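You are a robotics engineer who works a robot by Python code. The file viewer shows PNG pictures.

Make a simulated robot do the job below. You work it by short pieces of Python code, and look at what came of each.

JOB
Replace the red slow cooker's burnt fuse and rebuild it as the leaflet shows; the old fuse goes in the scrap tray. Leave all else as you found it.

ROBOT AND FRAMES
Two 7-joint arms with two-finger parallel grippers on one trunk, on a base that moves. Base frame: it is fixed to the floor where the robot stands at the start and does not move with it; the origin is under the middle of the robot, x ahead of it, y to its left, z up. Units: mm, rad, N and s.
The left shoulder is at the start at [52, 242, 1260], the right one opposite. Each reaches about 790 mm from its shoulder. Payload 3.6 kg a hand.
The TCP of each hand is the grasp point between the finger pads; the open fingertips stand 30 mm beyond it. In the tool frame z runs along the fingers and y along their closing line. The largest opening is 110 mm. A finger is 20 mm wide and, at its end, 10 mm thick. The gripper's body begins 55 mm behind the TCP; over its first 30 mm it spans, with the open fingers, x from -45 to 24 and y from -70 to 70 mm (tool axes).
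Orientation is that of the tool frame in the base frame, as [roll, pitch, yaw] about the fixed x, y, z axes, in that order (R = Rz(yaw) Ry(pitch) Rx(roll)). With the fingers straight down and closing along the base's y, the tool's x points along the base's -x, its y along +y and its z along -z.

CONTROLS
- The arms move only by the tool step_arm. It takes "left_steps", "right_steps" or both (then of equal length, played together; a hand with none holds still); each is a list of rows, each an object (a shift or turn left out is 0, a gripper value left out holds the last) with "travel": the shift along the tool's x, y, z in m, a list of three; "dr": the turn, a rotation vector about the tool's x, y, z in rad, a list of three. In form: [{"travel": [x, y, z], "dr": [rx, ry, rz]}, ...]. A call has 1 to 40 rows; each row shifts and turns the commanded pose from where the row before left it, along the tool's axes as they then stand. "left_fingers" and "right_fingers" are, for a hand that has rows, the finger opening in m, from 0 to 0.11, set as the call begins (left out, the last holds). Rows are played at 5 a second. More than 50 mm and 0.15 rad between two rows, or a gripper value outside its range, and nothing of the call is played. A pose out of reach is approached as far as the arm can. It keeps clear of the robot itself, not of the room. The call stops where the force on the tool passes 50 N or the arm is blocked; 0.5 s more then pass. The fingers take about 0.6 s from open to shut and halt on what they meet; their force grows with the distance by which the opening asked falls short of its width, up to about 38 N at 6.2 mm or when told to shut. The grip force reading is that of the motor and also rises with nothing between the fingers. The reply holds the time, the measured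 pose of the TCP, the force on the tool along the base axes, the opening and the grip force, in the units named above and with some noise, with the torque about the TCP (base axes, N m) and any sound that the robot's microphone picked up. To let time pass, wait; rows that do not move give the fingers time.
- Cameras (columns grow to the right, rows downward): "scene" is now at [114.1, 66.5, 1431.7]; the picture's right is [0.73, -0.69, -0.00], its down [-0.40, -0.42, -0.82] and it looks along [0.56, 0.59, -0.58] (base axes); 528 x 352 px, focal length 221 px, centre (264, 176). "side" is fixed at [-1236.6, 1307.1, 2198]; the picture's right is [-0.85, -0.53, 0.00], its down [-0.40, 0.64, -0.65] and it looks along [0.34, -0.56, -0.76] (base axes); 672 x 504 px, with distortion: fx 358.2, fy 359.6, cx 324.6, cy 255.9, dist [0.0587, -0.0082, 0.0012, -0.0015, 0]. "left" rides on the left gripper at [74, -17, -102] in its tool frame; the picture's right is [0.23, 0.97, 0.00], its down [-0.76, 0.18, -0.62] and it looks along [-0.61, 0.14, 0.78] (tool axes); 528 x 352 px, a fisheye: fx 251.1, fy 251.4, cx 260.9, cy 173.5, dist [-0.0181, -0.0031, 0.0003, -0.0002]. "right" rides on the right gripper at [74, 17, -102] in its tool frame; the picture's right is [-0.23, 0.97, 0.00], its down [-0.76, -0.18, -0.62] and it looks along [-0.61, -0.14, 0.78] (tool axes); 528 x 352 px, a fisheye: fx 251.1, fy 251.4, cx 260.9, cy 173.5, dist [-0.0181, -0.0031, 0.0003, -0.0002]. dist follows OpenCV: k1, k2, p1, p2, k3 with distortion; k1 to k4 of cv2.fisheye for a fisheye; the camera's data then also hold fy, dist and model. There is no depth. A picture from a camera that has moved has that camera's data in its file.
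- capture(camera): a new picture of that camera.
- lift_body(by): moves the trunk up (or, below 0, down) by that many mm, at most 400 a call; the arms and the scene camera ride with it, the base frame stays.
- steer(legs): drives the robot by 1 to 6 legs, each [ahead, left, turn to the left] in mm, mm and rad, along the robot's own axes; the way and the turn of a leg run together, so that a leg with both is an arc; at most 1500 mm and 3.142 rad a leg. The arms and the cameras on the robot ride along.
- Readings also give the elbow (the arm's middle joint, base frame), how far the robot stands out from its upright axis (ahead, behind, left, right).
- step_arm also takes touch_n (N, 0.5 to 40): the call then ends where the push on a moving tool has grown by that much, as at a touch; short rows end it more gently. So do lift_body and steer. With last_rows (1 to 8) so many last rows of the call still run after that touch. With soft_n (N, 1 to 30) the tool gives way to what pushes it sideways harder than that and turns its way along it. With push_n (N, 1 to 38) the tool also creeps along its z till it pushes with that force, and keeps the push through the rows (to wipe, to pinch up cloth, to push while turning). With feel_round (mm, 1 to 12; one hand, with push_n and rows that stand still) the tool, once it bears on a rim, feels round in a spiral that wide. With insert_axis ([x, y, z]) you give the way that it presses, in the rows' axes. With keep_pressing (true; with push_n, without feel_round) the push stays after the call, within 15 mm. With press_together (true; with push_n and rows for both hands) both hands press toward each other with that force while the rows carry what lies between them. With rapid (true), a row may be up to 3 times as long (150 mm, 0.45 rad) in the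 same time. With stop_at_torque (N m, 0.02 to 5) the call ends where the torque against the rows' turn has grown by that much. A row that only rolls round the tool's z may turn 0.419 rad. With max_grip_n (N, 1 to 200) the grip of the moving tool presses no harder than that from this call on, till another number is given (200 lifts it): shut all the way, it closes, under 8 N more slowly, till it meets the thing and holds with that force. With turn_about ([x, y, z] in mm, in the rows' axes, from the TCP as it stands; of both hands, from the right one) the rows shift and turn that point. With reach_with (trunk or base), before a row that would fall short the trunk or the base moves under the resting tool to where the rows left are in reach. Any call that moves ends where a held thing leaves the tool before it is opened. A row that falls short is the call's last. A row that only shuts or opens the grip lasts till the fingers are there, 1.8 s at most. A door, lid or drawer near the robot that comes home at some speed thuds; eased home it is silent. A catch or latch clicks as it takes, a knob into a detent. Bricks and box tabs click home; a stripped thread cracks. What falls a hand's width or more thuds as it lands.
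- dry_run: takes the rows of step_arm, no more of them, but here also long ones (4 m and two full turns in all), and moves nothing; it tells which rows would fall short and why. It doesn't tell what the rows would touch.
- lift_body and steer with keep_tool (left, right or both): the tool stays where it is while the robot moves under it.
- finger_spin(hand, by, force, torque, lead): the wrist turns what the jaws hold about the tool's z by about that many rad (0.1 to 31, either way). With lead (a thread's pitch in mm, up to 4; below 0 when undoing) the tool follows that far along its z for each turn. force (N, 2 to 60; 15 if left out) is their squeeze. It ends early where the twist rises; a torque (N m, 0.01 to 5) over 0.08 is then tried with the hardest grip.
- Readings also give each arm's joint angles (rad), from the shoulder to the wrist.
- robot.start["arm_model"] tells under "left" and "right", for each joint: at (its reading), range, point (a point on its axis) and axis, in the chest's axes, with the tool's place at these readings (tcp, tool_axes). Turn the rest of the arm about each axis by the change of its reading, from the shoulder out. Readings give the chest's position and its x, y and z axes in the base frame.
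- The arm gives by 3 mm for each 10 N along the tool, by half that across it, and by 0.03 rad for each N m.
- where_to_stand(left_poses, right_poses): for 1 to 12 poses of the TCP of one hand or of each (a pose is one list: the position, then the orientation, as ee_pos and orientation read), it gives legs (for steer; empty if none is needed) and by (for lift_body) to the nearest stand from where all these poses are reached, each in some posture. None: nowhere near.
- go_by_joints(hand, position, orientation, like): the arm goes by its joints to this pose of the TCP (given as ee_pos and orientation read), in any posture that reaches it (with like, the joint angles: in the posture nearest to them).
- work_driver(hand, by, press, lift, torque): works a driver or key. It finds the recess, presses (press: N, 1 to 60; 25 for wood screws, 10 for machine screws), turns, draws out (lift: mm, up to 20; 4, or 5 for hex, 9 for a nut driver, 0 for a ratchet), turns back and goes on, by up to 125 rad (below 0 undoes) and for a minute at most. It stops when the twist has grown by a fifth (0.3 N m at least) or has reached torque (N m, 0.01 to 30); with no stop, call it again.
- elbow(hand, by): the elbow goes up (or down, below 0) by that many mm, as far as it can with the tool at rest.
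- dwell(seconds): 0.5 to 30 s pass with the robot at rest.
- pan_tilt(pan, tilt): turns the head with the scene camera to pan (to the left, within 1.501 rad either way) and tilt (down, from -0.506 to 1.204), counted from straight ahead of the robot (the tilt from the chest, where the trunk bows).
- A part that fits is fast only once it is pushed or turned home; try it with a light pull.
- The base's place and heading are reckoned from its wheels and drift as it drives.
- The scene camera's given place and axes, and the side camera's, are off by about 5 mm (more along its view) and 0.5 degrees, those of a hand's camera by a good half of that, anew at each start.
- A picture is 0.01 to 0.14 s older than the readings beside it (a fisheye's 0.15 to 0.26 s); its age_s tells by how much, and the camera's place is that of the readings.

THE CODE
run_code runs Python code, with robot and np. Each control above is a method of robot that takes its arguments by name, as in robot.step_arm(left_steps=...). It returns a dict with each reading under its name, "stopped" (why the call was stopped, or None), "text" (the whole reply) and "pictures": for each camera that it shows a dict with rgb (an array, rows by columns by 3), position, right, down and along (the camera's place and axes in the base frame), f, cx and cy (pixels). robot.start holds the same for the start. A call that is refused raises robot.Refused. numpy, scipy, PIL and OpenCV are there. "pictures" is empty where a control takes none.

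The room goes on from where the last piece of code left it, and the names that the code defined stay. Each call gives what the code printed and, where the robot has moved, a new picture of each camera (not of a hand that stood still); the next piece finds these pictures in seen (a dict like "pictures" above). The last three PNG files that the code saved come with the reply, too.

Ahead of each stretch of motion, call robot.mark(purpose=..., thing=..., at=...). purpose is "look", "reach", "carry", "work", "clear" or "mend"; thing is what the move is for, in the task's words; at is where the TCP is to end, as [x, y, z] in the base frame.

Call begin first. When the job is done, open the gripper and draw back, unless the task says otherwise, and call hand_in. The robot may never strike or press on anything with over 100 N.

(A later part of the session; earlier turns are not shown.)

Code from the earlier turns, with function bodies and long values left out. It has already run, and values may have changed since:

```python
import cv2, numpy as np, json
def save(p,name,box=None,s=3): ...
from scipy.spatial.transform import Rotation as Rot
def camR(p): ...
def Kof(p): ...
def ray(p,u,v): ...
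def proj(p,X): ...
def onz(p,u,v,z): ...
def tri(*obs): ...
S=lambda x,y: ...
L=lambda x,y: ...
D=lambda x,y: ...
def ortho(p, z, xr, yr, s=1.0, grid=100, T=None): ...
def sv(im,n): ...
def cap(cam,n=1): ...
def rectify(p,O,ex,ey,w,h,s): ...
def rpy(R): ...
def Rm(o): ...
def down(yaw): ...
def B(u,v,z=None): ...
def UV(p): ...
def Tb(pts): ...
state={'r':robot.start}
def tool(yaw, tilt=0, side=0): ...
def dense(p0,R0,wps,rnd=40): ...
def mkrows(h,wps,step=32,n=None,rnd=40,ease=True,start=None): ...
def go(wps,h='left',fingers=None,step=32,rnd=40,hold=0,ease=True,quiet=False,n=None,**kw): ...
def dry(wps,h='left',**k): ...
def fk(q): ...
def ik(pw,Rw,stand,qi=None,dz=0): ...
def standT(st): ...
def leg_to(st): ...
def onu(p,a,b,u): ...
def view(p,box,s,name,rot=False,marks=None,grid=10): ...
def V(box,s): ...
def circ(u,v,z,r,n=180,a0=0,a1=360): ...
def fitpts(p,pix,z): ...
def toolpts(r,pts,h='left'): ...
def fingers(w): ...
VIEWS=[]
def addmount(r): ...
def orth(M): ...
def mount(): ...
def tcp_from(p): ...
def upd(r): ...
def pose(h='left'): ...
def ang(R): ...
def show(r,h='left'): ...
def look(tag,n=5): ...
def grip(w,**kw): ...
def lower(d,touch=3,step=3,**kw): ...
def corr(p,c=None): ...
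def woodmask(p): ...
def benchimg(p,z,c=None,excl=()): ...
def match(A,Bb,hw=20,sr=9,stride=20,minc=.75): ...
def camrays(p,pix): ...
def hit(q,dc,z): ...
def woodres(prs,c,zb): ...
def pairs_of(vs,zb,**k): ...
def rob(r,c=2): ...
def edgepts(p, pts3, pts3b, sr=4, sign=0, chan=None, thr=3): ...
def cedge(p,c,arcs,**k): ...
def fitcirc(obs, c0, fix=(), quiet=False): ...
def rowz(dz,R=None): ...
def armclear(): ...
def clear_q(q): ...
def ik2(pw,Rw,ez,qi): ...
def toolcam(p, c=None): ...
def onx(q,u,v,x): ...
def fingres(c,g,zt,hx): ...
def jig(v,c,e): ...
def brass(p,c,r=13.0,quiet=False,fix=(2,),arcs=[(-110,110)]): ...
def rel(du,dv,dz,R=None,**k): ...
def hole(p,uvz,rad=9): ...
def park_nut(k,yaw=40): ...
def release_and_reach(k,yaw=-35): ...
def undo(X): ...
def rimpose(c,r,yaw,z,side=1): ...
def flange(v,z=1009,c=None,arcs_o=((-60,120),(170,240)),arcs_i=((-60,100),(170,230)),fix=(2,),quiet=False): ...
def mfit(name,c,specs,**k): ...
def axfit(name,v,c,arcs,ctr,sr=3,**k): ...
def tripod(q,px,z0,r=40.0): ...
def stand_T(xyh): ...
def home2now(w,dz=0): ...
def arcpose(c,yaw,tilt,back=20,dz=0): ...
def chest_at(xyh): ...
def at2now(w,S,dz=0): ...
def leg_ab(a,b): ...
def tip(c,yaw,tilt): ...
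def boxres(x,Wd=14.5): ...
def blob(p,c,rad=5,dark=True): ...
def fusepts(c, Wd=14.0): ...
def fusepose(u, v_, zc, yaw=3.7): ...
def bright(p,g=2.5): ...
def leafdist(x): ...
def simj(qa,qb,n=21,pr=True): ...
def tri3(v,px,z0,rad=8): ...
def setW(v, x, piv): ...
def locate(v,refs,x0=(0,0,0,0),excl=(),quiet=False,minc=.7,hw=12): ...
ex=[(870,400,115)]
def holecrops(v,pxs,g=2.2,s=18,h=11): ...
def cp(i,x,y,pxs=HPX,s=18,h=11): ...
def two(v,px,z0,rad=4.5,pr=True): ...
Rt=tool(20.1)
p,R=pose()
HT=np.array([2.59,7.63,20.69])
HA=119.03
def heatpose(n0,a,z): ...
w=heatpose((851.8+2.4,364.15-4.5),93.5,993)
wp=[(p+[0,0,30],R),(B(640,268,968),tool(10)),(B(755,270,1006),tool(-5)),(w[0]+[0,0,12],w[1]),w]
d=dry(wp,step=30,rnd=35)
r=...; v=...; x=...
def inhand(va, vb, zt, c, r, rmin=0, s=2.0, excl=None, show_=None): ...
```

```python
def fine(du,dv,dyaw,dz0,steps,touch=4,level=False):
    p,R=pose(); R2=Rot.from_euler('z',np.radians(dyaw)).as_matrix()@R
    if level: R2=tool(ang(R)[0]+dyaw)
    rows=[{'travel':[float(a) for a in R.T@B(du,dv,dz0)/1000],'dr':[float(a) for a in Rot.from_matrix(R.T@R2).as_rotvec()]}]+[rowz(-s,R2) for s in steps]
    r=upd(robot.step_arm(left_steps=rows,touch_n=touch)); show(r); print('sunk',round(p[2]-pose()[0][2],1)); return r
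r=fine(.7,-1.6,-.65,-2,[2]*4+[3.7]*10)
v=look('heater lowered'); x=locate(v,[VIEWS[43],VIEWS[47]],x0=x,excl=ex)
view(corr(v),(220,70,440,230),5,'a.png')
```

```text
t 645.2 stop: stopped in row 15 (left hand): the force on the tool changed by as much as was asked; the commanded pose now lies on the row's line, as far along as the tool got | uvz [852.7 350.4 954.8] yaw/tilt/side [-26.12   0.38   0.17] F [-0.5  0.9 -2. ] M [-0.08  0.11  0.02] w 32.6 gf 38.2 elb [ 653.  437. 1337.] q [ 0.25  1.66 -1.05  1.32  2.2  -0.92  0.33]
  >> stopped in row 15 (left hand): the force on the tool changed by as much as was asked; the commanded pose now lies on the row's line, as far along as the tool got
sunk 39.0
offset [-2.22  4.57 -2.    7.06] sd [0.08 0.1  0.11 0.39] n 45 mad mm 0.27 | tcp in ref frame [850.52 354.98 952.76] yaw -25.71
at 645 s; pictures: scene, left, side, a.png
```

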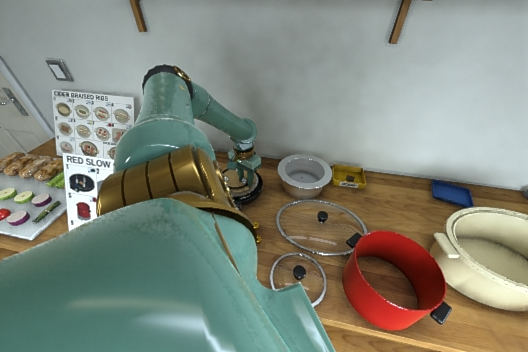

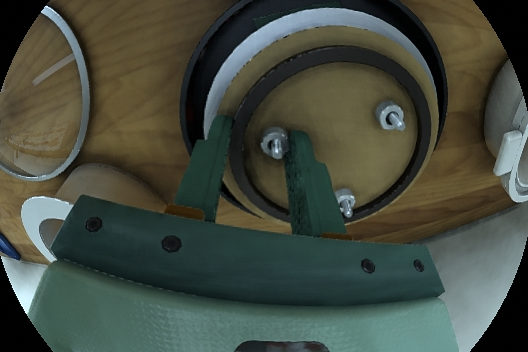

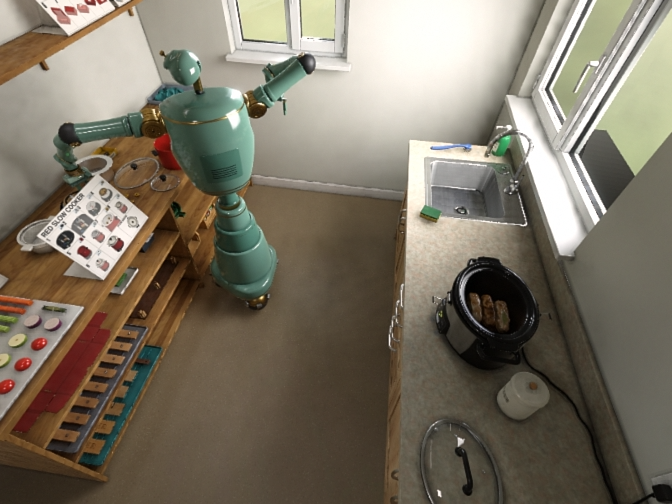

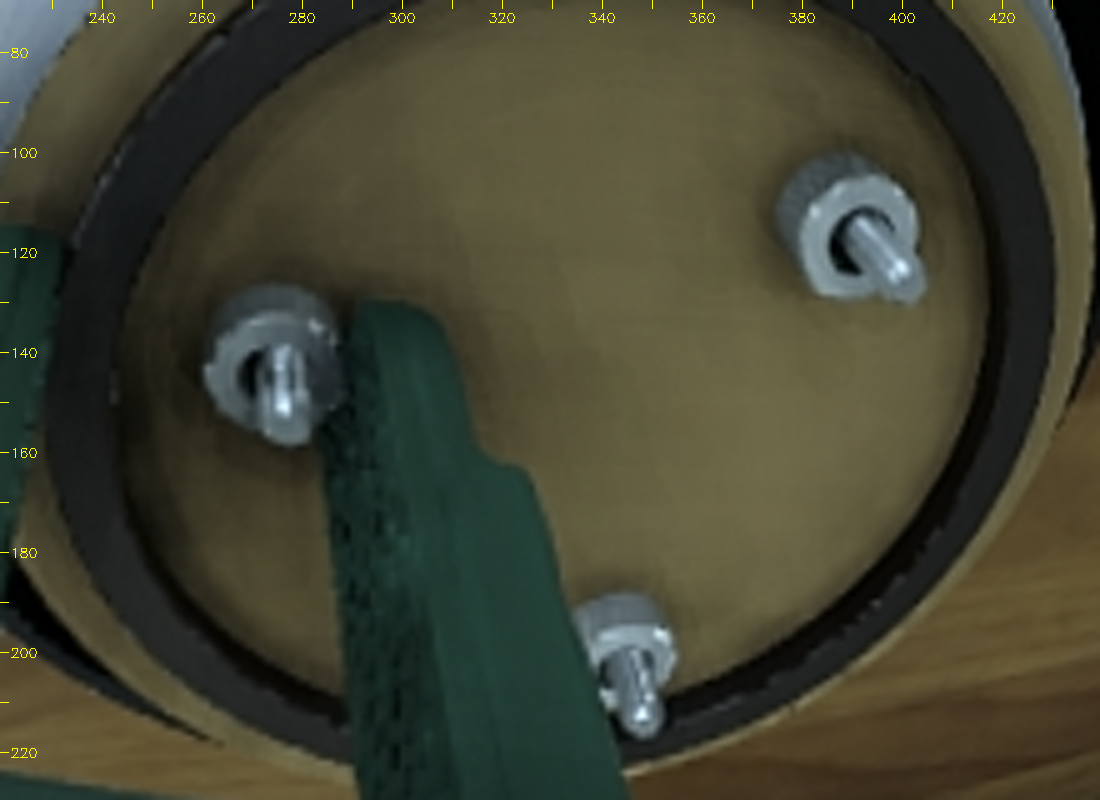

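```python
r=upd(robot.step_arm(left_steps=[rowz(-1)]*6,touch_n=6)); show(r)
v=look('heater seated'); x=locate(v,[VIEWS[43],VIEWS[47]],x0=x,excl=ex); locate(v,[VIEWS[38]],x0=x,excl=ex)
sv(np.vstack([cv2.resize(w['rgb'][95:225,245:420],None,fx=4,fy=4,interpolation=cv2.INTER_CUBIC) for w in (VIEWS[38],v)]),'a.png')
```

```text
t 646.8 stop: None | uvz [852.9 351.2 951. ] yaw/tilt/side [-26.09   0.31   0.17] F [-0.5  1.7  3.4] M [-0.03  0.1   0.  ] w 32.6 gf 37.7 elb [ 652.  439. 1335.] q [ 0.25  1.65 -1.05  1.31  2.19 -0.92  0.33]
offset [-2.62  3.65 -1.26  7.45] sd [0.09 0.11 0.12 0.43] n 44 mad mm 0.23 | tcp in ref frame [850.31 354.9  949.71] yaw -25.66
offset [-3.58  3.81 -0.99  7.5 ] sd [0.02 0.04 0.03 0.11] n 109 mad mm 0.12 | tcp in ref frame [849.34 355.05 949.98] yaw -25.66
at 647 s; pictures: scene, left, side, a.png
```

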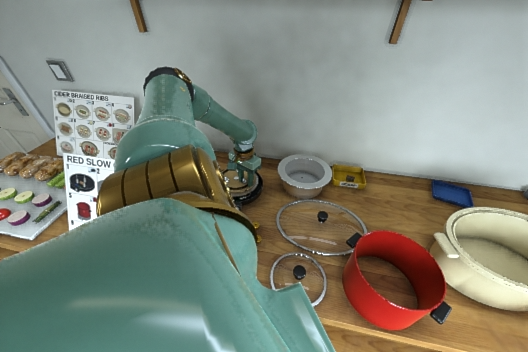

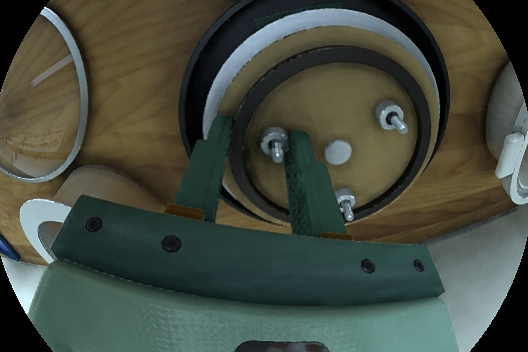

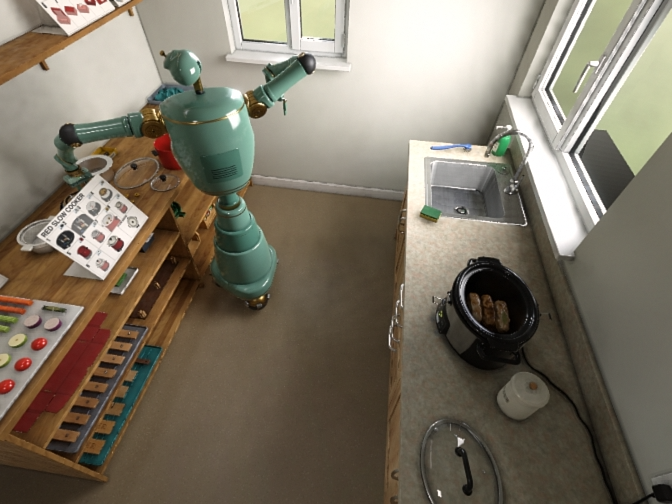

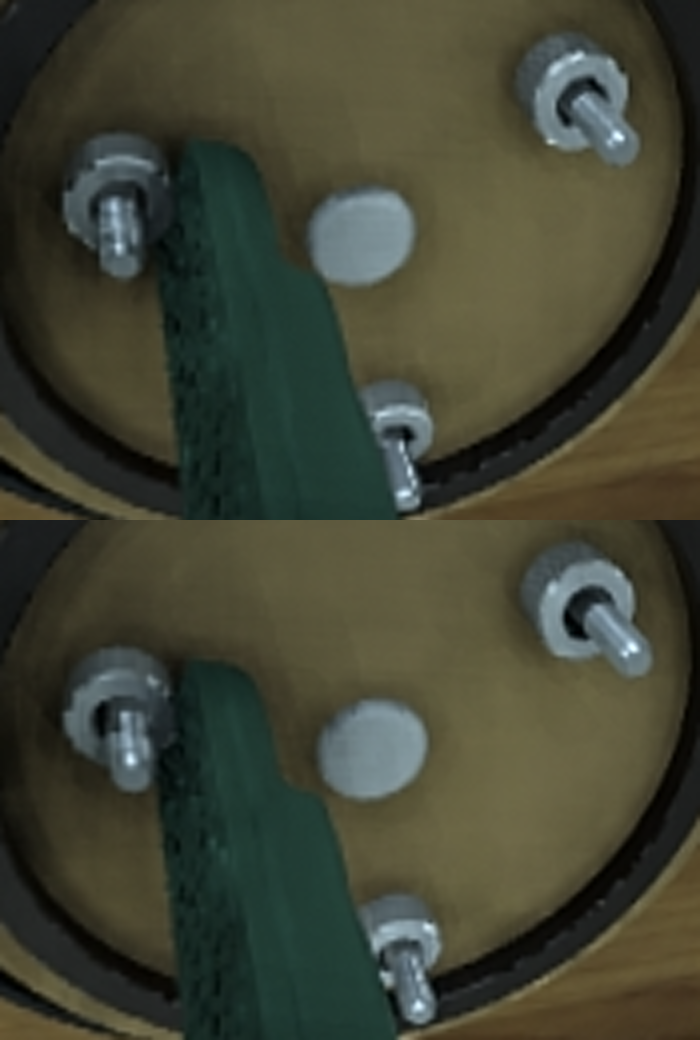

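```python
p,R=pose()
robot.mark(purpose='clear',thing='heater',at=list(map(float,p+[0,0,50])))
r=grip(42)
HEAT_DONE=look('heater released again')
robot.mark(purpose='reach',thing='shell',at=list(map(float,B(562.5,0.5,987))))
wp=[(p+[0,0,55],R),(B(745,220,1050),tool(-8)),(B(570,10,1062),tool(4.6)),(B(562.5,0.5,1032),tool(4.6))]
d=dry(wp+[(B(562.5,0.5,985),tool(4.6))],step=36,rnd=25)
if 'every row' in d['text']:
    r=go(wp,step=36,rnd=25,hold=2); print('clear',armclear())
    v=look('over parked shell')
for i in range(29,36):
    p_,R_=tcp_from(VIEWS[i]); print(i,VIEWS[i]['tag'],UV(p_).round(1),ang(R_).round(1),VIEWS[i]['w'])
save(VIEWS[35],'a.png',s=2); save(v,'b.png',s=2); save(VIEWS[32],'c.png',s=2)
```

```text
t 647.7 stop: None | uvz [853.2 348.6 949.8] yaw/tilt/side [-26.19   0.19   0.04] F [ 0.8 -0.1 -0.2] M [-0.03  0.   -0.01] w 41.5 gf 0.1 elb [ 652.  439. 1335.] q [ 0.25  1.65 -1.05  1.31  2.2  -0.92  0.32]
every row is in reach
t 651.7 stop: None | uvz [ 560.4    1.4 1029.3] yaw/tilt/side [4.46 0.04 0.06] F [ 0.2 -0.4  0.1] M [ 0.01 -0.05  0.  ] w 41.5 gf 0.1 elb [ 648.  270. 1169.] q [ 0.7   0.86 -0.84  2.1   1.88 -2.26  2.87]
clear 159
29 over shell rim [ 794.9  462.5 1068.8] [50.   0.2 -0.1] 35.5
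30 astride shell [ 795.5  462.7 1001.8] [50.2 -0.1 -0.1] 22.0
31 shell gripped [ 795.3  462.6 1002.9] [50.4 -0.1 -0.1] 3.3
32 shell lifted 18 [ 796.1  464.4 1018.9] [50.1 -0.3  0.3] 3.4
33 shell over bench [564.7   3.3 992. ] [ 5.   0.5 -0.1] 3.4
34 shell down [562.9   1.8 987.1] [ 5.1  0.1 -0.3] 3.4
35 shell released [563.5   2.4 987.1] [ 5.1  0.  -0.2] 24.0
at 652 s; pictures: scene, left, side, a.png, b.png, c.png
```

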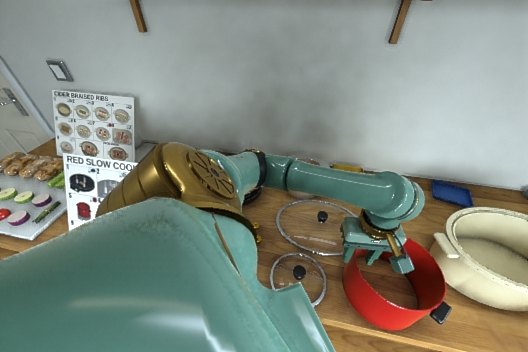

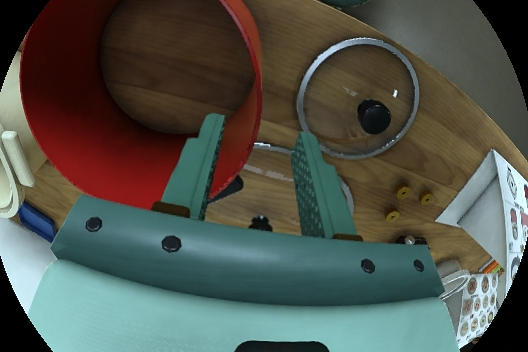

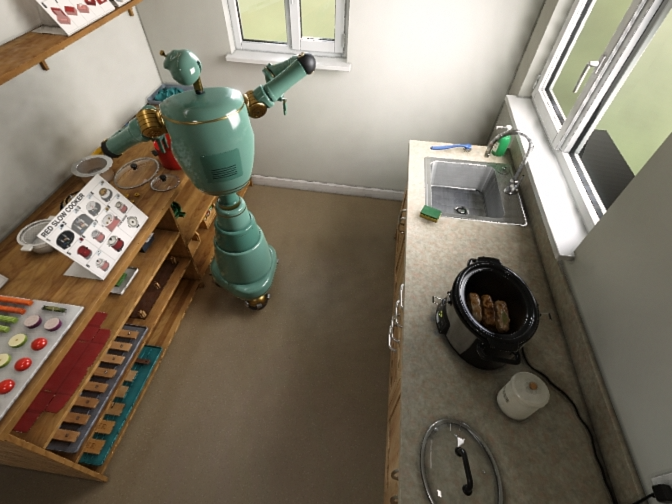

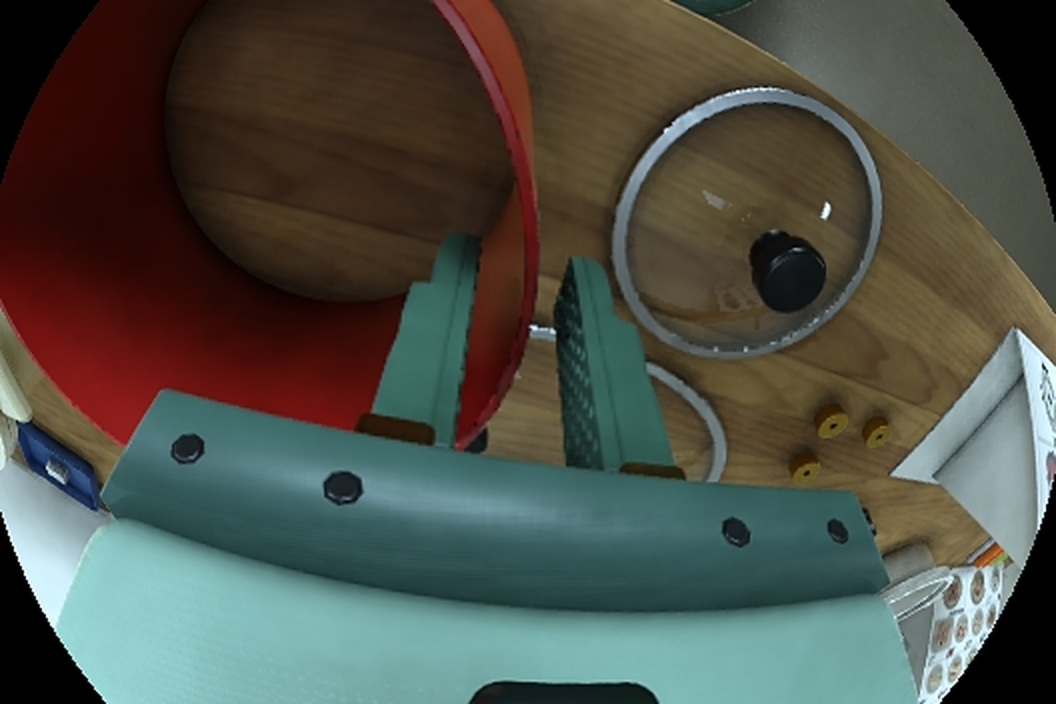

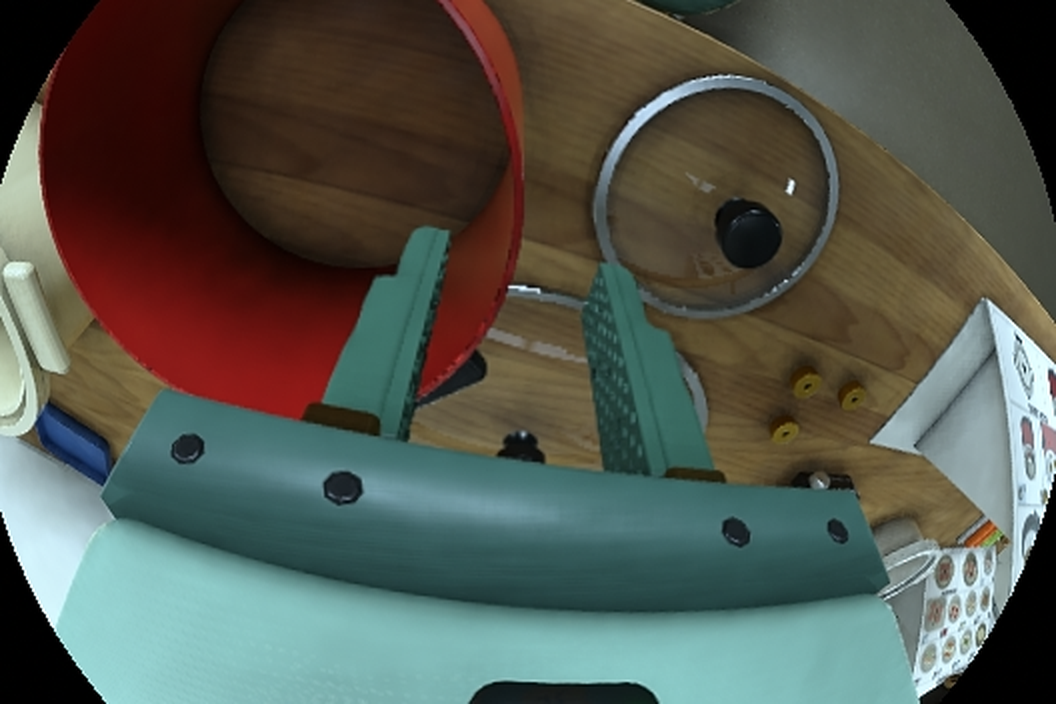

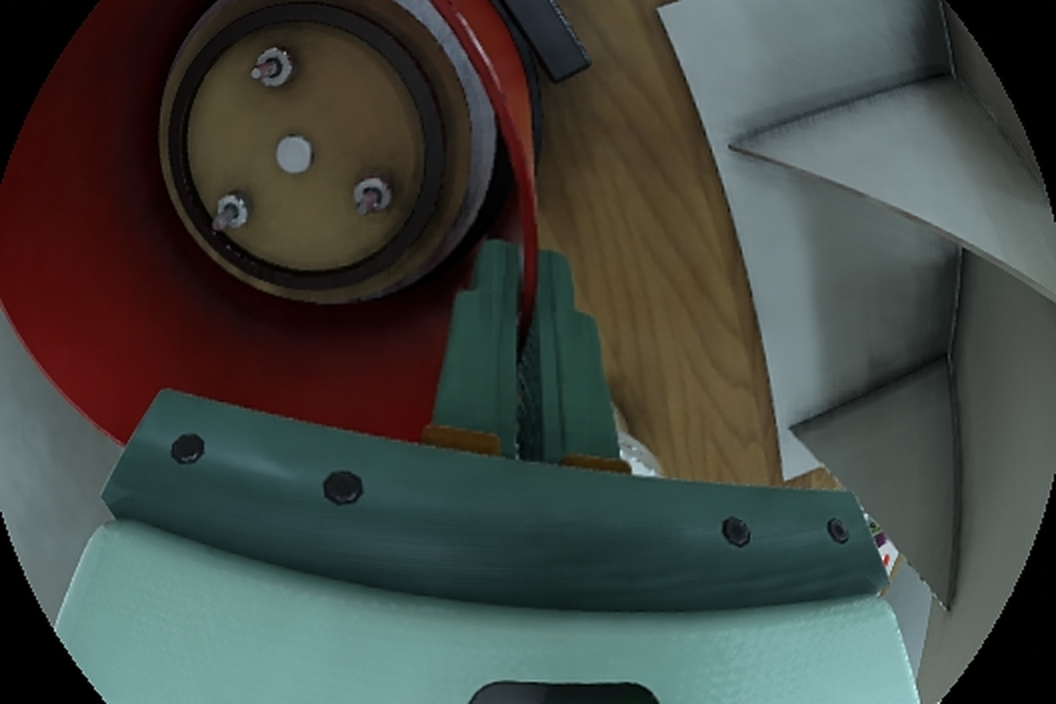

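```python
x=locate(v,[VIEWS[35]],x0=(1,2,0,8),excl=[(552,128,100)])
x=locate(v,[VIEWS[35],VIEWS[34]],x0=x,excl=[(552,128,100)])
Cp=np.array(state['r']['chest position']); CR=np.array(state['r']['chest axes']).T; qn=np.array(state['r']['left_joint angles'])
for name,w in [('grasp',(B(562,0,987),tool(4.6))),('lift',(B(565,10,1060),tool(6))),('mid',(B(700,200,1100),tool(28))),('over',(B(797,458,1090),tool(49.8)))]:
    print(name)
    for ez in (1150,1200,1250,1300,1350,1400,1450):
        qq,e=ik2(w[0],w[1],ez,qn); print('  ',ez,'err %.1f'%e,clear_q(qq),qq.round(2))
```

```text
offset [0.1  3.14 0.37 8.63] sd [0.02 0.04 0.04 0.06] n 217 mad mm 0.14 | tcp in ref frame [ 560.46    4.56 1029.66] yaw 4.95
offset [-0.12  2.82  0.25  8.5 ] sd [0.06 0.09 0.1  0.19] n 442 mad mm 0.34 | tcp in ref frame [ 560.24    4.24 1029.54] yaw 4.95
grasp
   1150 err 0.0 (152, array([ 635.,  279., 1150.])) [ 0.61  0.82 -0.84  2.01  1.7  -2.14  2.73]
   1200 err 0.0 (171, array([ 664.,  270., 1200.])) [ 0.88  0.93 -1.19  2.01  1.68 -1.86  2.7 ]
   1250 err 0.0 (211, array([ 681.,  253., 1250.])) [ 1.2   0.96 -1.59  2.01  1.67 -1.61  2.67]
   1300 err 0.0 (256, array([ 688.,  230., 1300.])) [ 1.52  0.92 -1.98  2.01  1.67 -1.37  2.65]
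   1350 err 0.0 (300, array([ 682.,  199., 1350.])) [ 1.78  0.8  -2.33  2.01  1.68 -1.11  2.62]
   1400 err 0.7 (333, array([ 666.,  166., 1390.])) [ 1.94  0.66 -2.57  2.01  1.69 -0.88  2.59]
   1450 err 3.9 (335, array([ 665.,  166., 1393.])) [ 1.95  0.66 -2.57  2.02  1.7  -0.88  2.59]
lift
   1150 err 3.2 (154, array([ 644.,  277., 1163.])) [ 0.65  0.84 -0.69  2.14  2.04 -2.46  3.  ]
   1200 err 0.0 (165, array([ 664.,  277., 1200.])) [ 0.82  0.93 -0.91  2.14  1.98 -2.23  2.92]
   1250 err 0.0 (194, array([ 683.,  274., 1250.])) [ 1.11  1.02 -1.26  2.14  1.92 -1.95  2.83]
   1300 err 0.0 (233, array([ 692.,  265., 1300.])) [ 1.45  1.04 -1.67  2.14  1.89 -1.7   2.75]
   1350 err 0.0 (274, array([ 692.,  250., 1350.])) [ 1.77  0.99 -2.05  2.14  1.87 -1.46  2.69]
   1400 err 0.0 (312, array([ 682.,  228., 1400.])) [ 2.03  0.87 -2.38  2.14  1.87 -1.21  2.62]
   1450 err 1.0 (337, array([ 667.,  207., 1436.])) [ 2.16  0.75 -2.57  2.14  1.89 -1.02  2.56]
mid
   1150 err 2.0 (63, array([ 593.,  440., 1165.])) [-0.22  0.95  0.54  2.17  2.42 -2.83  3.  ]
   1200 err 0.0 (82, array([ 604.,  458., 1200.])) [-0.35  1.08  0.57  2.17  2.22 -2.48  2.77]
   1250 err 0.0 (122, array([ 615.,  474., 1250.])) [-0.62  1.22  0.71  2.17  2.1  -2.15  2.6 ]
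   1300 err 0.0 (162, array([ 623.,  479., 1300.])) [-1.08  1.34  1.05  2.17  2.04 -1.88  2.49]
   1350 err 1.9 (167, array([ 625.,  477., 1306.])) [-1.15  1.35  1.1   2.16  2.04 -1.86  2.48]
   1400 err 0.0 (232, array([ 631.,  459., 1400.])) [ 0.56  1.85 -0.85  2.17  2.   -1.39  2.3 ]
   1450 err 0.0 (232, array([ 631.,  431., 1450.])) [ 0.19  2.   -0.61  2.17  2.02 -1.13  2.2 ]
over
   1150 err 1.1 (60, array([ 535.,  493., 1160.])) [-0.5   0.8   1.28  1.63  2.16 -2.86  2.38]
   1200 err 0.0 (90, array([ 527.,  526., 1200.])) [-0.76  0.85  1.29  1.63  2.03 -2.44  2.15]
   1250 err 0.0 (124, array([ 524.,  549., 1250.])) [-1.06  0.9   1.31  1.63  2.01 -2.1   2.01]
   1300 err 1.1 (135, array([ 525.,  553., 1267.])) [-1.15  0.92  1.33  1.62  2.02 -2.01  1.97]
   1350 err 2.7 (136, array([ 527.,  552., 1267.])) [-1.15  0.93  1.33  1.62  2.03 -2.01  1.97]
   1400 err 4.3 (136, array([ 529.,  551., 1268.])) [-1.15  0.94  1.33  1.61  2.03 -2.02  1.97]
   1450 err 6.0 (137, array([ 530.,  551., 1269.])) [-1.15  0.94  1.33  1.6   2.03 -2.02  1.97]
at 652 s; pictures: none, as the robot has not moved
```

```python
r=upd(robot.elbow(hand='left',by=150)); show(r)
v=look('over parked shell 2'); x=locate(v,[VIEWS[35]],x0=x,excl=[(552,128,100)])
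p,R=pose(); t=np.array([563.3,2.2,987.1])-x[:3]; Rt=tool(5.1-np.degrees(x[3]/1000))
print('target',t)
if np.linalg.norm(t[:2]-UV(p)[:2])<10:
    r=go([(B(t[0],t[1],t[2]+28),Rt),(B(*t),Rt)],fingers=24,step=12,rnd=6,hold=2)
    v=look('astride parked shell'); x=locate(v,[VIEWS[35]],x0=x,excl=[(552,128,100)])
```

```text
t 653.5 stop: None | uvz [ 561.2    1.7 1031.2] yaw/tilt/side [4.28 0.09 0.03] F [0.  0.3 0.2] M [-0.01  0.01 -0.03] w 41.5 gf 0.0 elb [ 689.  243. 1315.] q [ 1.58  0.97 -1.91  2.1   1.8  -1.51  2.69]
offset [ 0.17  1.38 -2.02 11.97] sd [0.02 0.04 0.04 0.05] n 212 mad mm 0.15 | tcp in ref frame [ 561.36    3.12 1029.21] yaw 4.97
target [563.131   0.824 989.122]
t 655.3 stop: None | uvz [563.3   0.9 987.4] yaw/tilt/side [ 4.38 -0.04 -0.  ] F [-0.2  0.2  0.4] M [-0.01 -0.02 -0.02] w 23.6 gf 0.0 elb [ 691.  237. 1293.] q [ 1.49  0.94 -1.94  2.03  1.67 -1.4   2.65]
offset [0.79 2.11 0.43 9.7 ] sd [0.01 0.03 0.02 0.04] n 225 mad mm 0.1 | tcp in ref frame [564.08   3.04 987.79] yaw 4.94
at 655 s; pictures: scene, left, side
```

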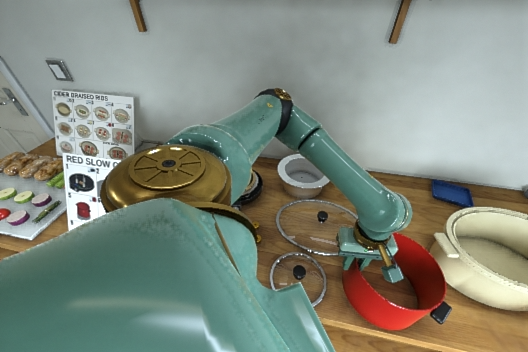

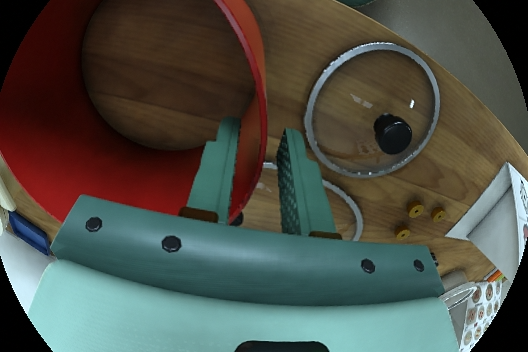

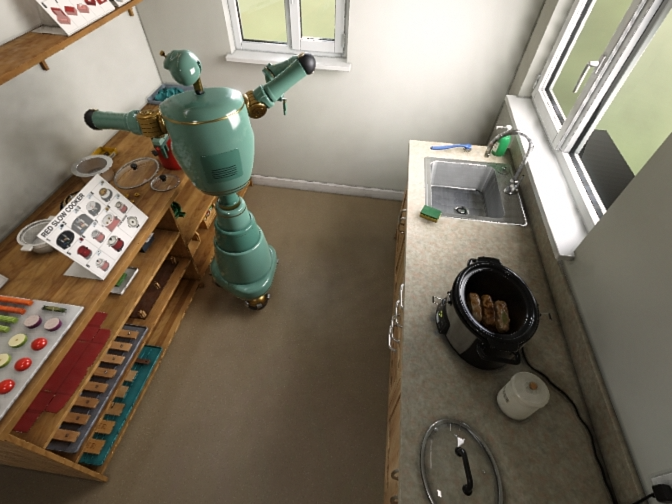

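```python
r=grip(0); SHG=look('shell regripped'); p,R=pose()
tx,ty=795.3-0.7+2.9, 462.6-.3-3.9
robot.mark(purpose='carry',thing='shell',at=list(map(float,B(tx,ty,1003))))
wp=[(p+[0,0,85],R),(B(745,230,1102),tool(30)),(B(tx,ty,1098),tool(49.8)),(B(tx,ty,1060),tool(49.8))]
d=dry(wp+[(B(tx,ty,1003),tool(49.8))],step=30,rnd=40)
if 'every row' in d['text'] and r['left_grip_width']>2.5:
    r=go(wp,step=28,rnd=40,hold=2); print('clear',armclear())
    v=look('shell over base')
    for refs in ([VIEWS[31]],[VIEWS[32]],[VIEWS[29]]): x=locate(v,refs,x0=(-2.9,3.9,0,8),excl=ex)
save(VIEWS[31],'a.png',s=2); save(v,'b.png',s=2)
```

```text
t 655.9 stop: None | uvz [563.4   0.9 987.1] yaw/tilt/side [ 4.34 -0.04  0.01] F [-0.3 -0.8  0.6] M [-0.01 -0.03  0.01] w 2.8 gf 37.8 elb [ 691.  237. 1293.] q [ 1.49  0.94 -1.94  2.03  1.67 -1.4   2.65]
every row is in reach
t 661.6 stop: None | uvz [ 795.9  459.5 1060.4] yaw/tilt/side [50.28  0.    0.73] F [ 0.6  0.7 -4.3] M [0.26 0.3  0.  ] w 3.2 gf 38.2 elb [ 526.  556. 1278.] q [ 1.92  2.21 -1.89  1.6   1.96 -1.83  1.89]
clear 128
offset [-3.69  4.9  -1.28  0.85] sd [0.02 0.08 0.14 0.17] n 73 mad mm 0.1 | tcp in ref frame [ 792.18  464.36 1059.15] yaw 50.33
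offset [-3.23  6.09 -2.42 -1.41] sd [0.02 0.07 0.11 0.14] n 82 mad mm 0.1 | tcp in ref frame [ 792.64  465.55 1058.02] yaw 50.2
offset [-2.19  4.7  -0.32 -1.31] sd [0.02 0.08 0.1  0.11] n 67 mad mm 0.08 | tcp in ref frame [ 793.69  464.16 1060.11] yaw 50.21
at 662 s; pictures: scene, left, side, a.png, b.png
```

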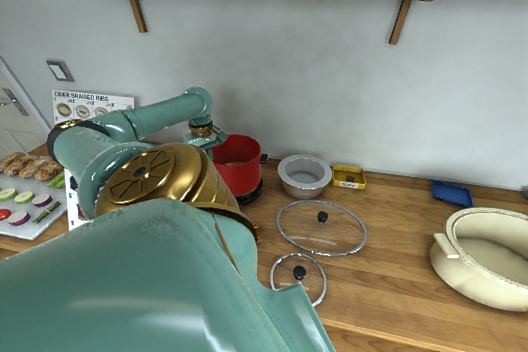

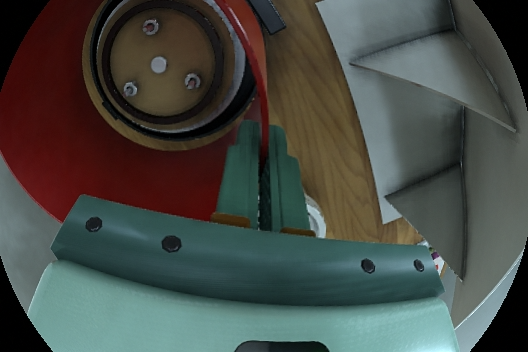

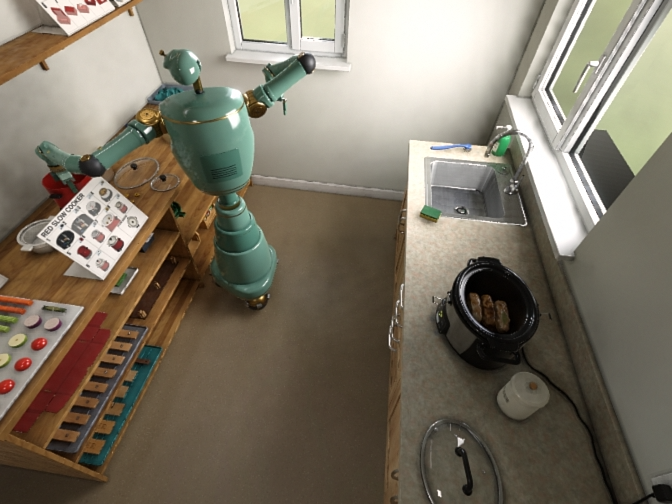

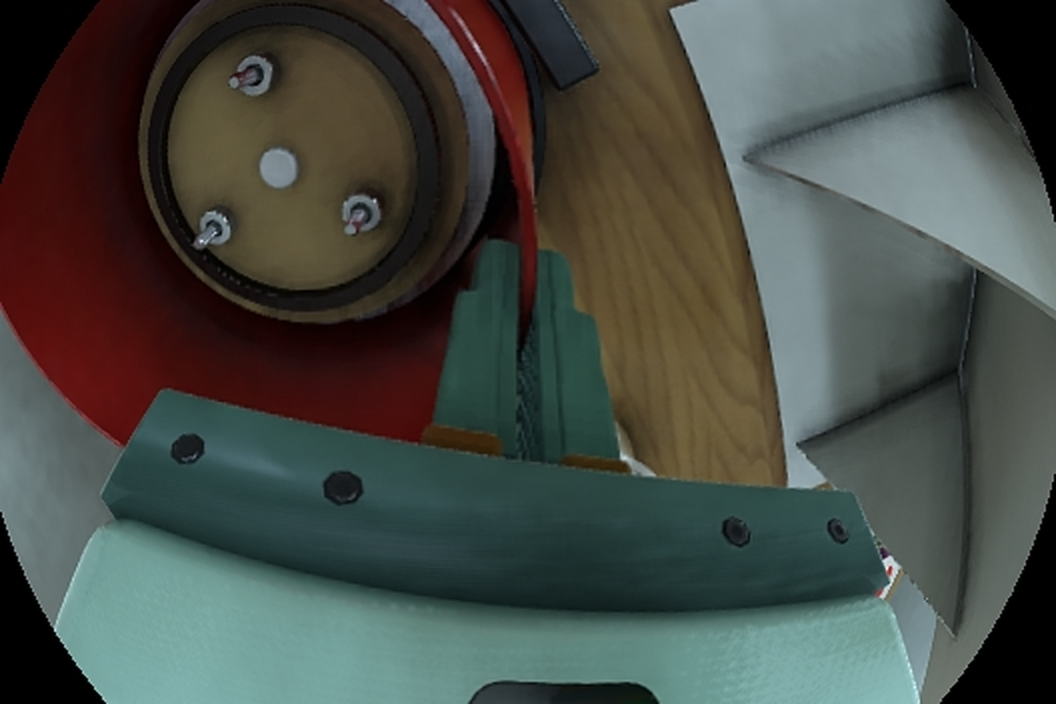

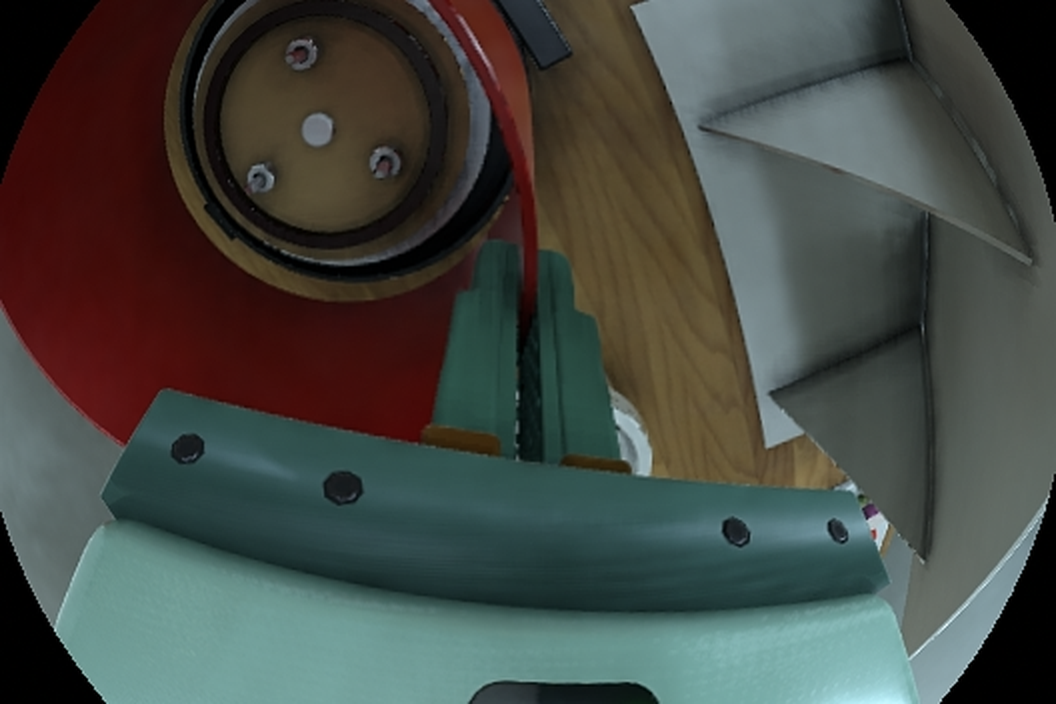

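```python
r=upd(robot.elbow(hand='left',by=120)); show(r); print('clear',armclear())
v=look('shell over base 2',n=8); q=corr(v); p,R=pose(); pu=UV(p)
for refs in ([VIEWS[31]],[VIEWS[32]]): x=locate(v,refs,x0=(-2.9,3.9,0,8),excl=ex)
cs=UV(p+R@np.array([0,-97.2,124])); print('nominal shell bottom centre',cs.round(1))
view(bright(q,1.8),(70,0,290,170),5,'a.png',marks=[(circ(*cs,95.7),(0,255,0)),(circ(872.3,395.6,897,105),(255,255,0)),(circ(872.3,395.6,897,101),(255,255,0))])
```

```text
t 663.8 stop: None | uvz [ 795.9  460.7 1060.6] yaw/tilt/side [50.33 -0.04  0.17] F [-0.  -0.3 -4.3] M [0.24 0.31 0.03] w 3.2 gf 37.9 elb [ 524.  555. 1280.] q [ 1.89  2.21 -1.89  1.61  1.96 -1.79  1.87]
clear 131
offset [-3.84  3.9   0.37  9.78] sd [0.03 0.09 0.15 0.18] n 73 mad mm 0.09 | tcp in ref frame [ 792.03  464.58 1060.96] yaw 50.89
offset [-3.45  5.26 -1.24  7.07] sd [0.02 0.07 0.12 0.15] n 82 mad mm 0.08 | tcp in ref frame [ 792.42  465.94 1059.35] yaw 50.74
nominal shell bottom centre [870.3 398.8 936.3]
at 664 s; pictures: scene, side, a.png
```

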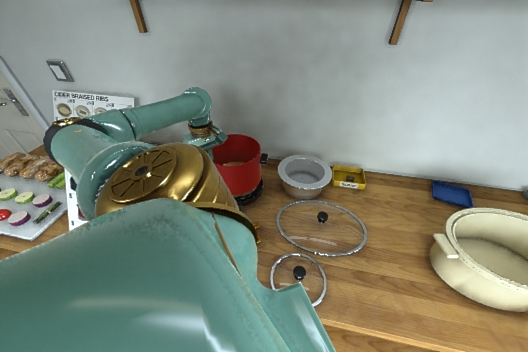

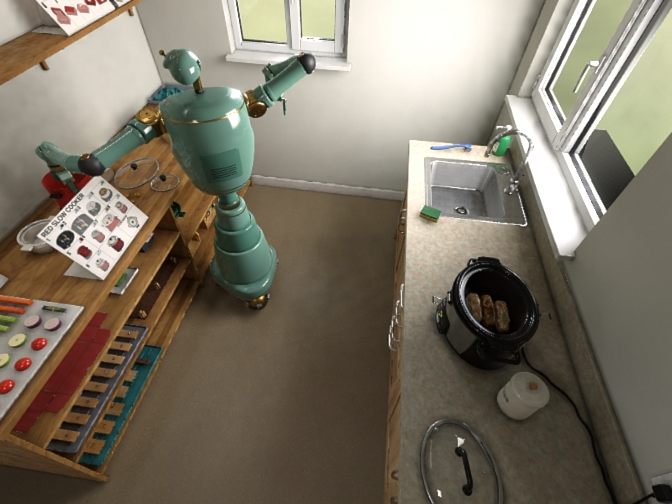

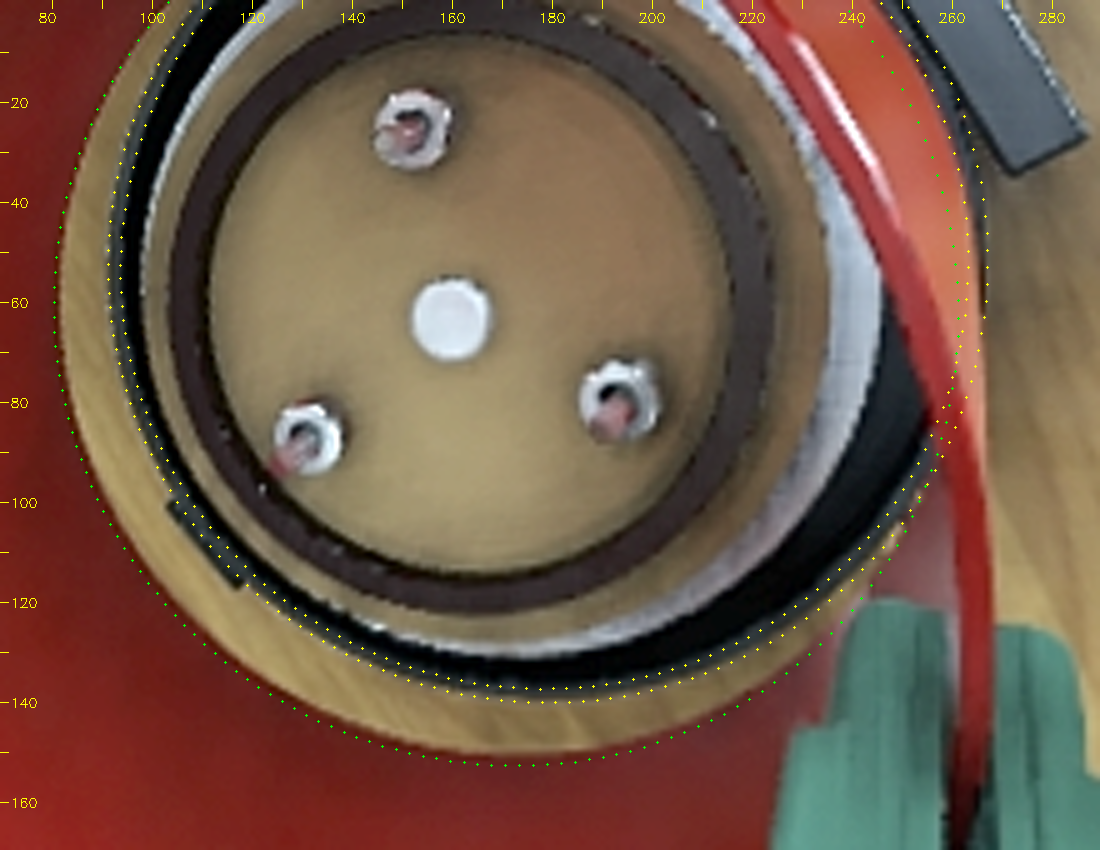

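```python
print(r['text'])
Cp=np.array(state['r']['chest position']); CR=np.array(state['r']['chest axes']).T; qn=np.array(state['r']['left_joint angles'])
for z in (1060,1003):
    print('z',z); qi=qn.copy()
    for ez in (1280,1300,1320,1350,1380,1410,1440):
        qi,e=ik2(B(797,458,z),tool(50),ez,qi); print('  ',ez,'err %.1f'%e,clear_q(qi),qi.round(2))
    qi=qn.copy()
    for ez in (1260,1240,1220,1200):
        qi,e=ik2(B(797,458,z),tool(50),ez,qi); print('  ',ez,'err %.1f'%e,clear_q(qi),qi.round(2))
```

```text
clock: 663.8
left_ee_pos: [565.2, 725.3, 1060.3]
left_orientation: [3.14, -0.001, -1.879]
left_contact_force: [0.1, -0.3, -4.3]
left_moment: [0.11, 0.38, 0.03]
left_grip_width: 3.2
left_grip_force: 37.9
left_joint angles: [1.89, 2.211, -1.89, 1.609, 1.96, -1.787, 1.873]
left_elbow: [278.3, 711.1, 1280.3]
right_ee_pos: [45.6, -239.8, 1183.5]
right_orientation: [-3.14, -0.004, 1.919]
right_contact_force: [0.1, -0.2, -0.6]
right_moment: [-0.02, 0.01, -0.02]
right_grip_width: 109.8
right_grip_force: 0.0
right_joint angles: [0.374, 2.136, -0.482, 2.417, -1.632, 1.323, -2.37]
right_elbow: [-214.7, -191.1, 1493.8]
trunk travel left (down, up): [-449.0, 314.0]
robot x, y, heading: [73.0, 230.5, -0.626]
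stands out: [302.0, 315.0, 742.0, 589.0]
chest position: [90.5, 221.5, 1336.0]
chest axes: [[0.8101, -0.5844, -0.0473], [0.5851, 0.811, -0.0005], [0.0387, -0.0273, 0.9989]]
head pan, tilt: [1.199, 0.721]
z 1060
   1280 err 0.0 (129, array([ 526.,  556., 1280.])) [ 1.9   2.21 -1.9   1.61  1.96 -1.79  1.88]
   1300 err 0.0 (140, array([ 530.,  557., 1300.])) [ 1.79  2.18 -1.88  1.61  1.98 -1.69  1.84]
   1320 err 0.0 (140, array([ 534.,  557., 1320.])) [ 1.66  2.16 -1.85  1.61  2.   -1.58  1.81]
   1350 err 0.0 (140, array([ 542.,  552., 1350.])) [ 1.47  2.13 -1.8   1.61  2.05 -1.43  1.74]
   1380 err 0.0 (140, array([ 553.,  542., 1380.])) [ 1.24  2.11 -1.74  1.61  2.12 -1.27  1.67]
   1410 err 0.0 (140, array([ 566.,  526., 1410.])) [ 0.99  2.09 -1.65  1.61  2.21 -1.11  1.57]
   1440 err 0.0 (140, array([ 583.,  500., 1440.])) [ 0.68  2.09 -1.54  1.61  2.37 -0.93  1.43]
   1260 err 0.0 (118, array([ 524.,  553., 1260.])) [ 2.02  2.23 -1.91  1.61  1.94 -1.9   1.91]
   1240 err 0.0 (106, array([ 522.,  547., 1240.])) [ 2.13  2.25 -1.93  1.61  1.92 -2.01  1.95]
   1220 err 0.0 (93, array([ 521.,  540., 1220.])) [ 2.24  2.28 -1.93  1.61  1.91 -2.12  1.98]
   1200 err 0.0 (80, array([ 521.,  530., 1200.])) [ 2.35  2.31 -1.93  1.61  1.9  -2.25  2.02]
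z 1003
   1280 err 0.0 (100, array([ 537.,  550., 1280.])) [ 1.89  2.16 -2.09  1.53  1.87 -1.52  1.76]
   1300 err 0.0 (110, array([ 544.,  549., 1300.])) [ 1.77  2.12 -2.07  1.53  1.9  -1.42  1.73]
   1320 err 0.0 (119, array([ 552.,  546., 1320.])) [ 1.63  2.09 -2.04  1.53  1.95 -1.31  1.7 ]
   1350 err 0.0 (131, array([ 567.,  536., 1350.])) [ 1.39  2.03 -1.97  1.53  2.03 -1.15  1.63]
   1380 err 0.0 (140, array([ 585.,  518., 1380.])) [ 1.08  1.99 -1.84  1.53  2.15 -0.97  1.53]
   1410 err 0.0 (140, array([ 608.,  487., 1410.])) [ 0.63  1.96 -1.63  1.53  2.36 -0.77  1.35]
   1440 err 0.5 (140, array([ 639.,  433., 1435.])) [ 0.01  1.98 -1.32  1.54  2.86 -0.57  0.94]
   1260 err 0.0 (90, array([ 531.,  549., 1260.])) [ 2.01  2.2  -2.1   1.53  1.83 -1.62  1.79]
   1240 err 0.0 (79, array([ 525.,  545., 1240.])) [ 2.11  2.24 -2.1   1.53  1.8  -1.73  1.81]
   1220 err 0.0 (68, array([ 521.,  540., 1220.])) [ 2.22  2.27 -2.1   1.53  1.78 -1.83  1.83]
   1200 err 0.0 (56, array([ 517.,  532., 1200.])) [ 2.32  2.31 -2.09  1.53  1.75 -1.94  1.85]
at 664 s; pictures: none, as the robot has not moved
```

```python
def fitring(v,c,arcs,fix=(2,),sr=4,quiet=False,**k):
    for it in range(2): c=fitcirc([(v,cedge(v,c,arcs,sr=sr if it==0 else 2,**k))],c,fix=fix,quiet=quiet or it==0)
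    return c
print('shell bottom inner edge (z fixed)'); sb=fitring(v,(869,397.5,pu[2]-124,95.7),[(-85,95)],chan=(1,-1.6,.3),sign=1,thr=1.5)
print(' same, r fixed'); fitring(v,sb,[(-85,95)],chan=(1,-1.6,.3),sign=1,thr=1.5,fix=(3,))
print('base rim outer'); br=fitring(v,(872,395,897,105),[(-75,-10),(20,105)],chan=(1,0,-1),sign=1,thr=1.5)
print('heater ring inner'); hr=fitring(v,(872.5,395,928,57),[(0,360)],chan=(.5,.5,0),sign=-1,thr=1.5)
print('shield edge'); fitring(v,(872.5,395,910,85),[(20,190)],chan=(.3,.3,.4),sign=-1,thr=1.5)
print('knob',UV(onz(q,*blob(v,(160,63),11,dark=False),922)).round(1))
for i in (31,32):
    w=VIEWS[i]; pw=UV(tcp_from(w)[0]); print('ref',i,pw.round(1))
    fitring(w,(870.3,400,928,57),[(0,360)],chan=(.5,.5,0),sign=-1,thr=1.5)
w=VIEWS[33]; pw,Rw=tcp_from(w); c33=UV(pw+Rw@np.array([0,-97.2,124])); print('ref 33 nominal',c33.round(1))
c33=fitring(w,(*c33,95.7),[(-130,50)],chan=(1,-1.6,.3),sign=1,thr=1.5); print('in tool 33',(Rw.T@(B(*c33[:3])-pw)).round(2),'now',(R.T@(B(*sb[:3])-p)).round(2))
view(bright(q,1.8),(70,0,290,170),5,'a.png',marks=[(circ(*sb),(0,255,0)),(circ(*br),(255,255,0)),(circ(*hr),(255,255,0))])
```

```text
shell bottom inner edge (z fixed)
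[867.79 397.56 936.6   94.79] n 70 mad 0.13
 same, r fixed
[867.79 397.56 936.6   94.79] n 70 mad 0.13
base rim outer
[872.5  394.88 897.   104.72] n 60 mad 0.1
heater ring inner
[870.42 394.31 928.    55.88] n 143 mad 0.27
shield edge
[872.65 393.99 910.    85.52] n 61 mad 0.18
knob [873.3 394.8 922. ]
ref 31 [ 795.3  462.6 1002.8]
[867.55 399.86 928.    55.71] n 141 mad 0.27
ref 32 [ 796.1  464.4 1018.9]
[866.86 400.95 928.    55.32] n 140 mad 0.25
ref 33 nominal [574.4 -93.5 868.1]
[573.25 -93.18 868.1   94.59] n 70 mad 0.15
in tool 33 [  1.16 -96.75 123.99] now [  2.58 -96.02 123.72]
at 664 s; pictures: a.png
```

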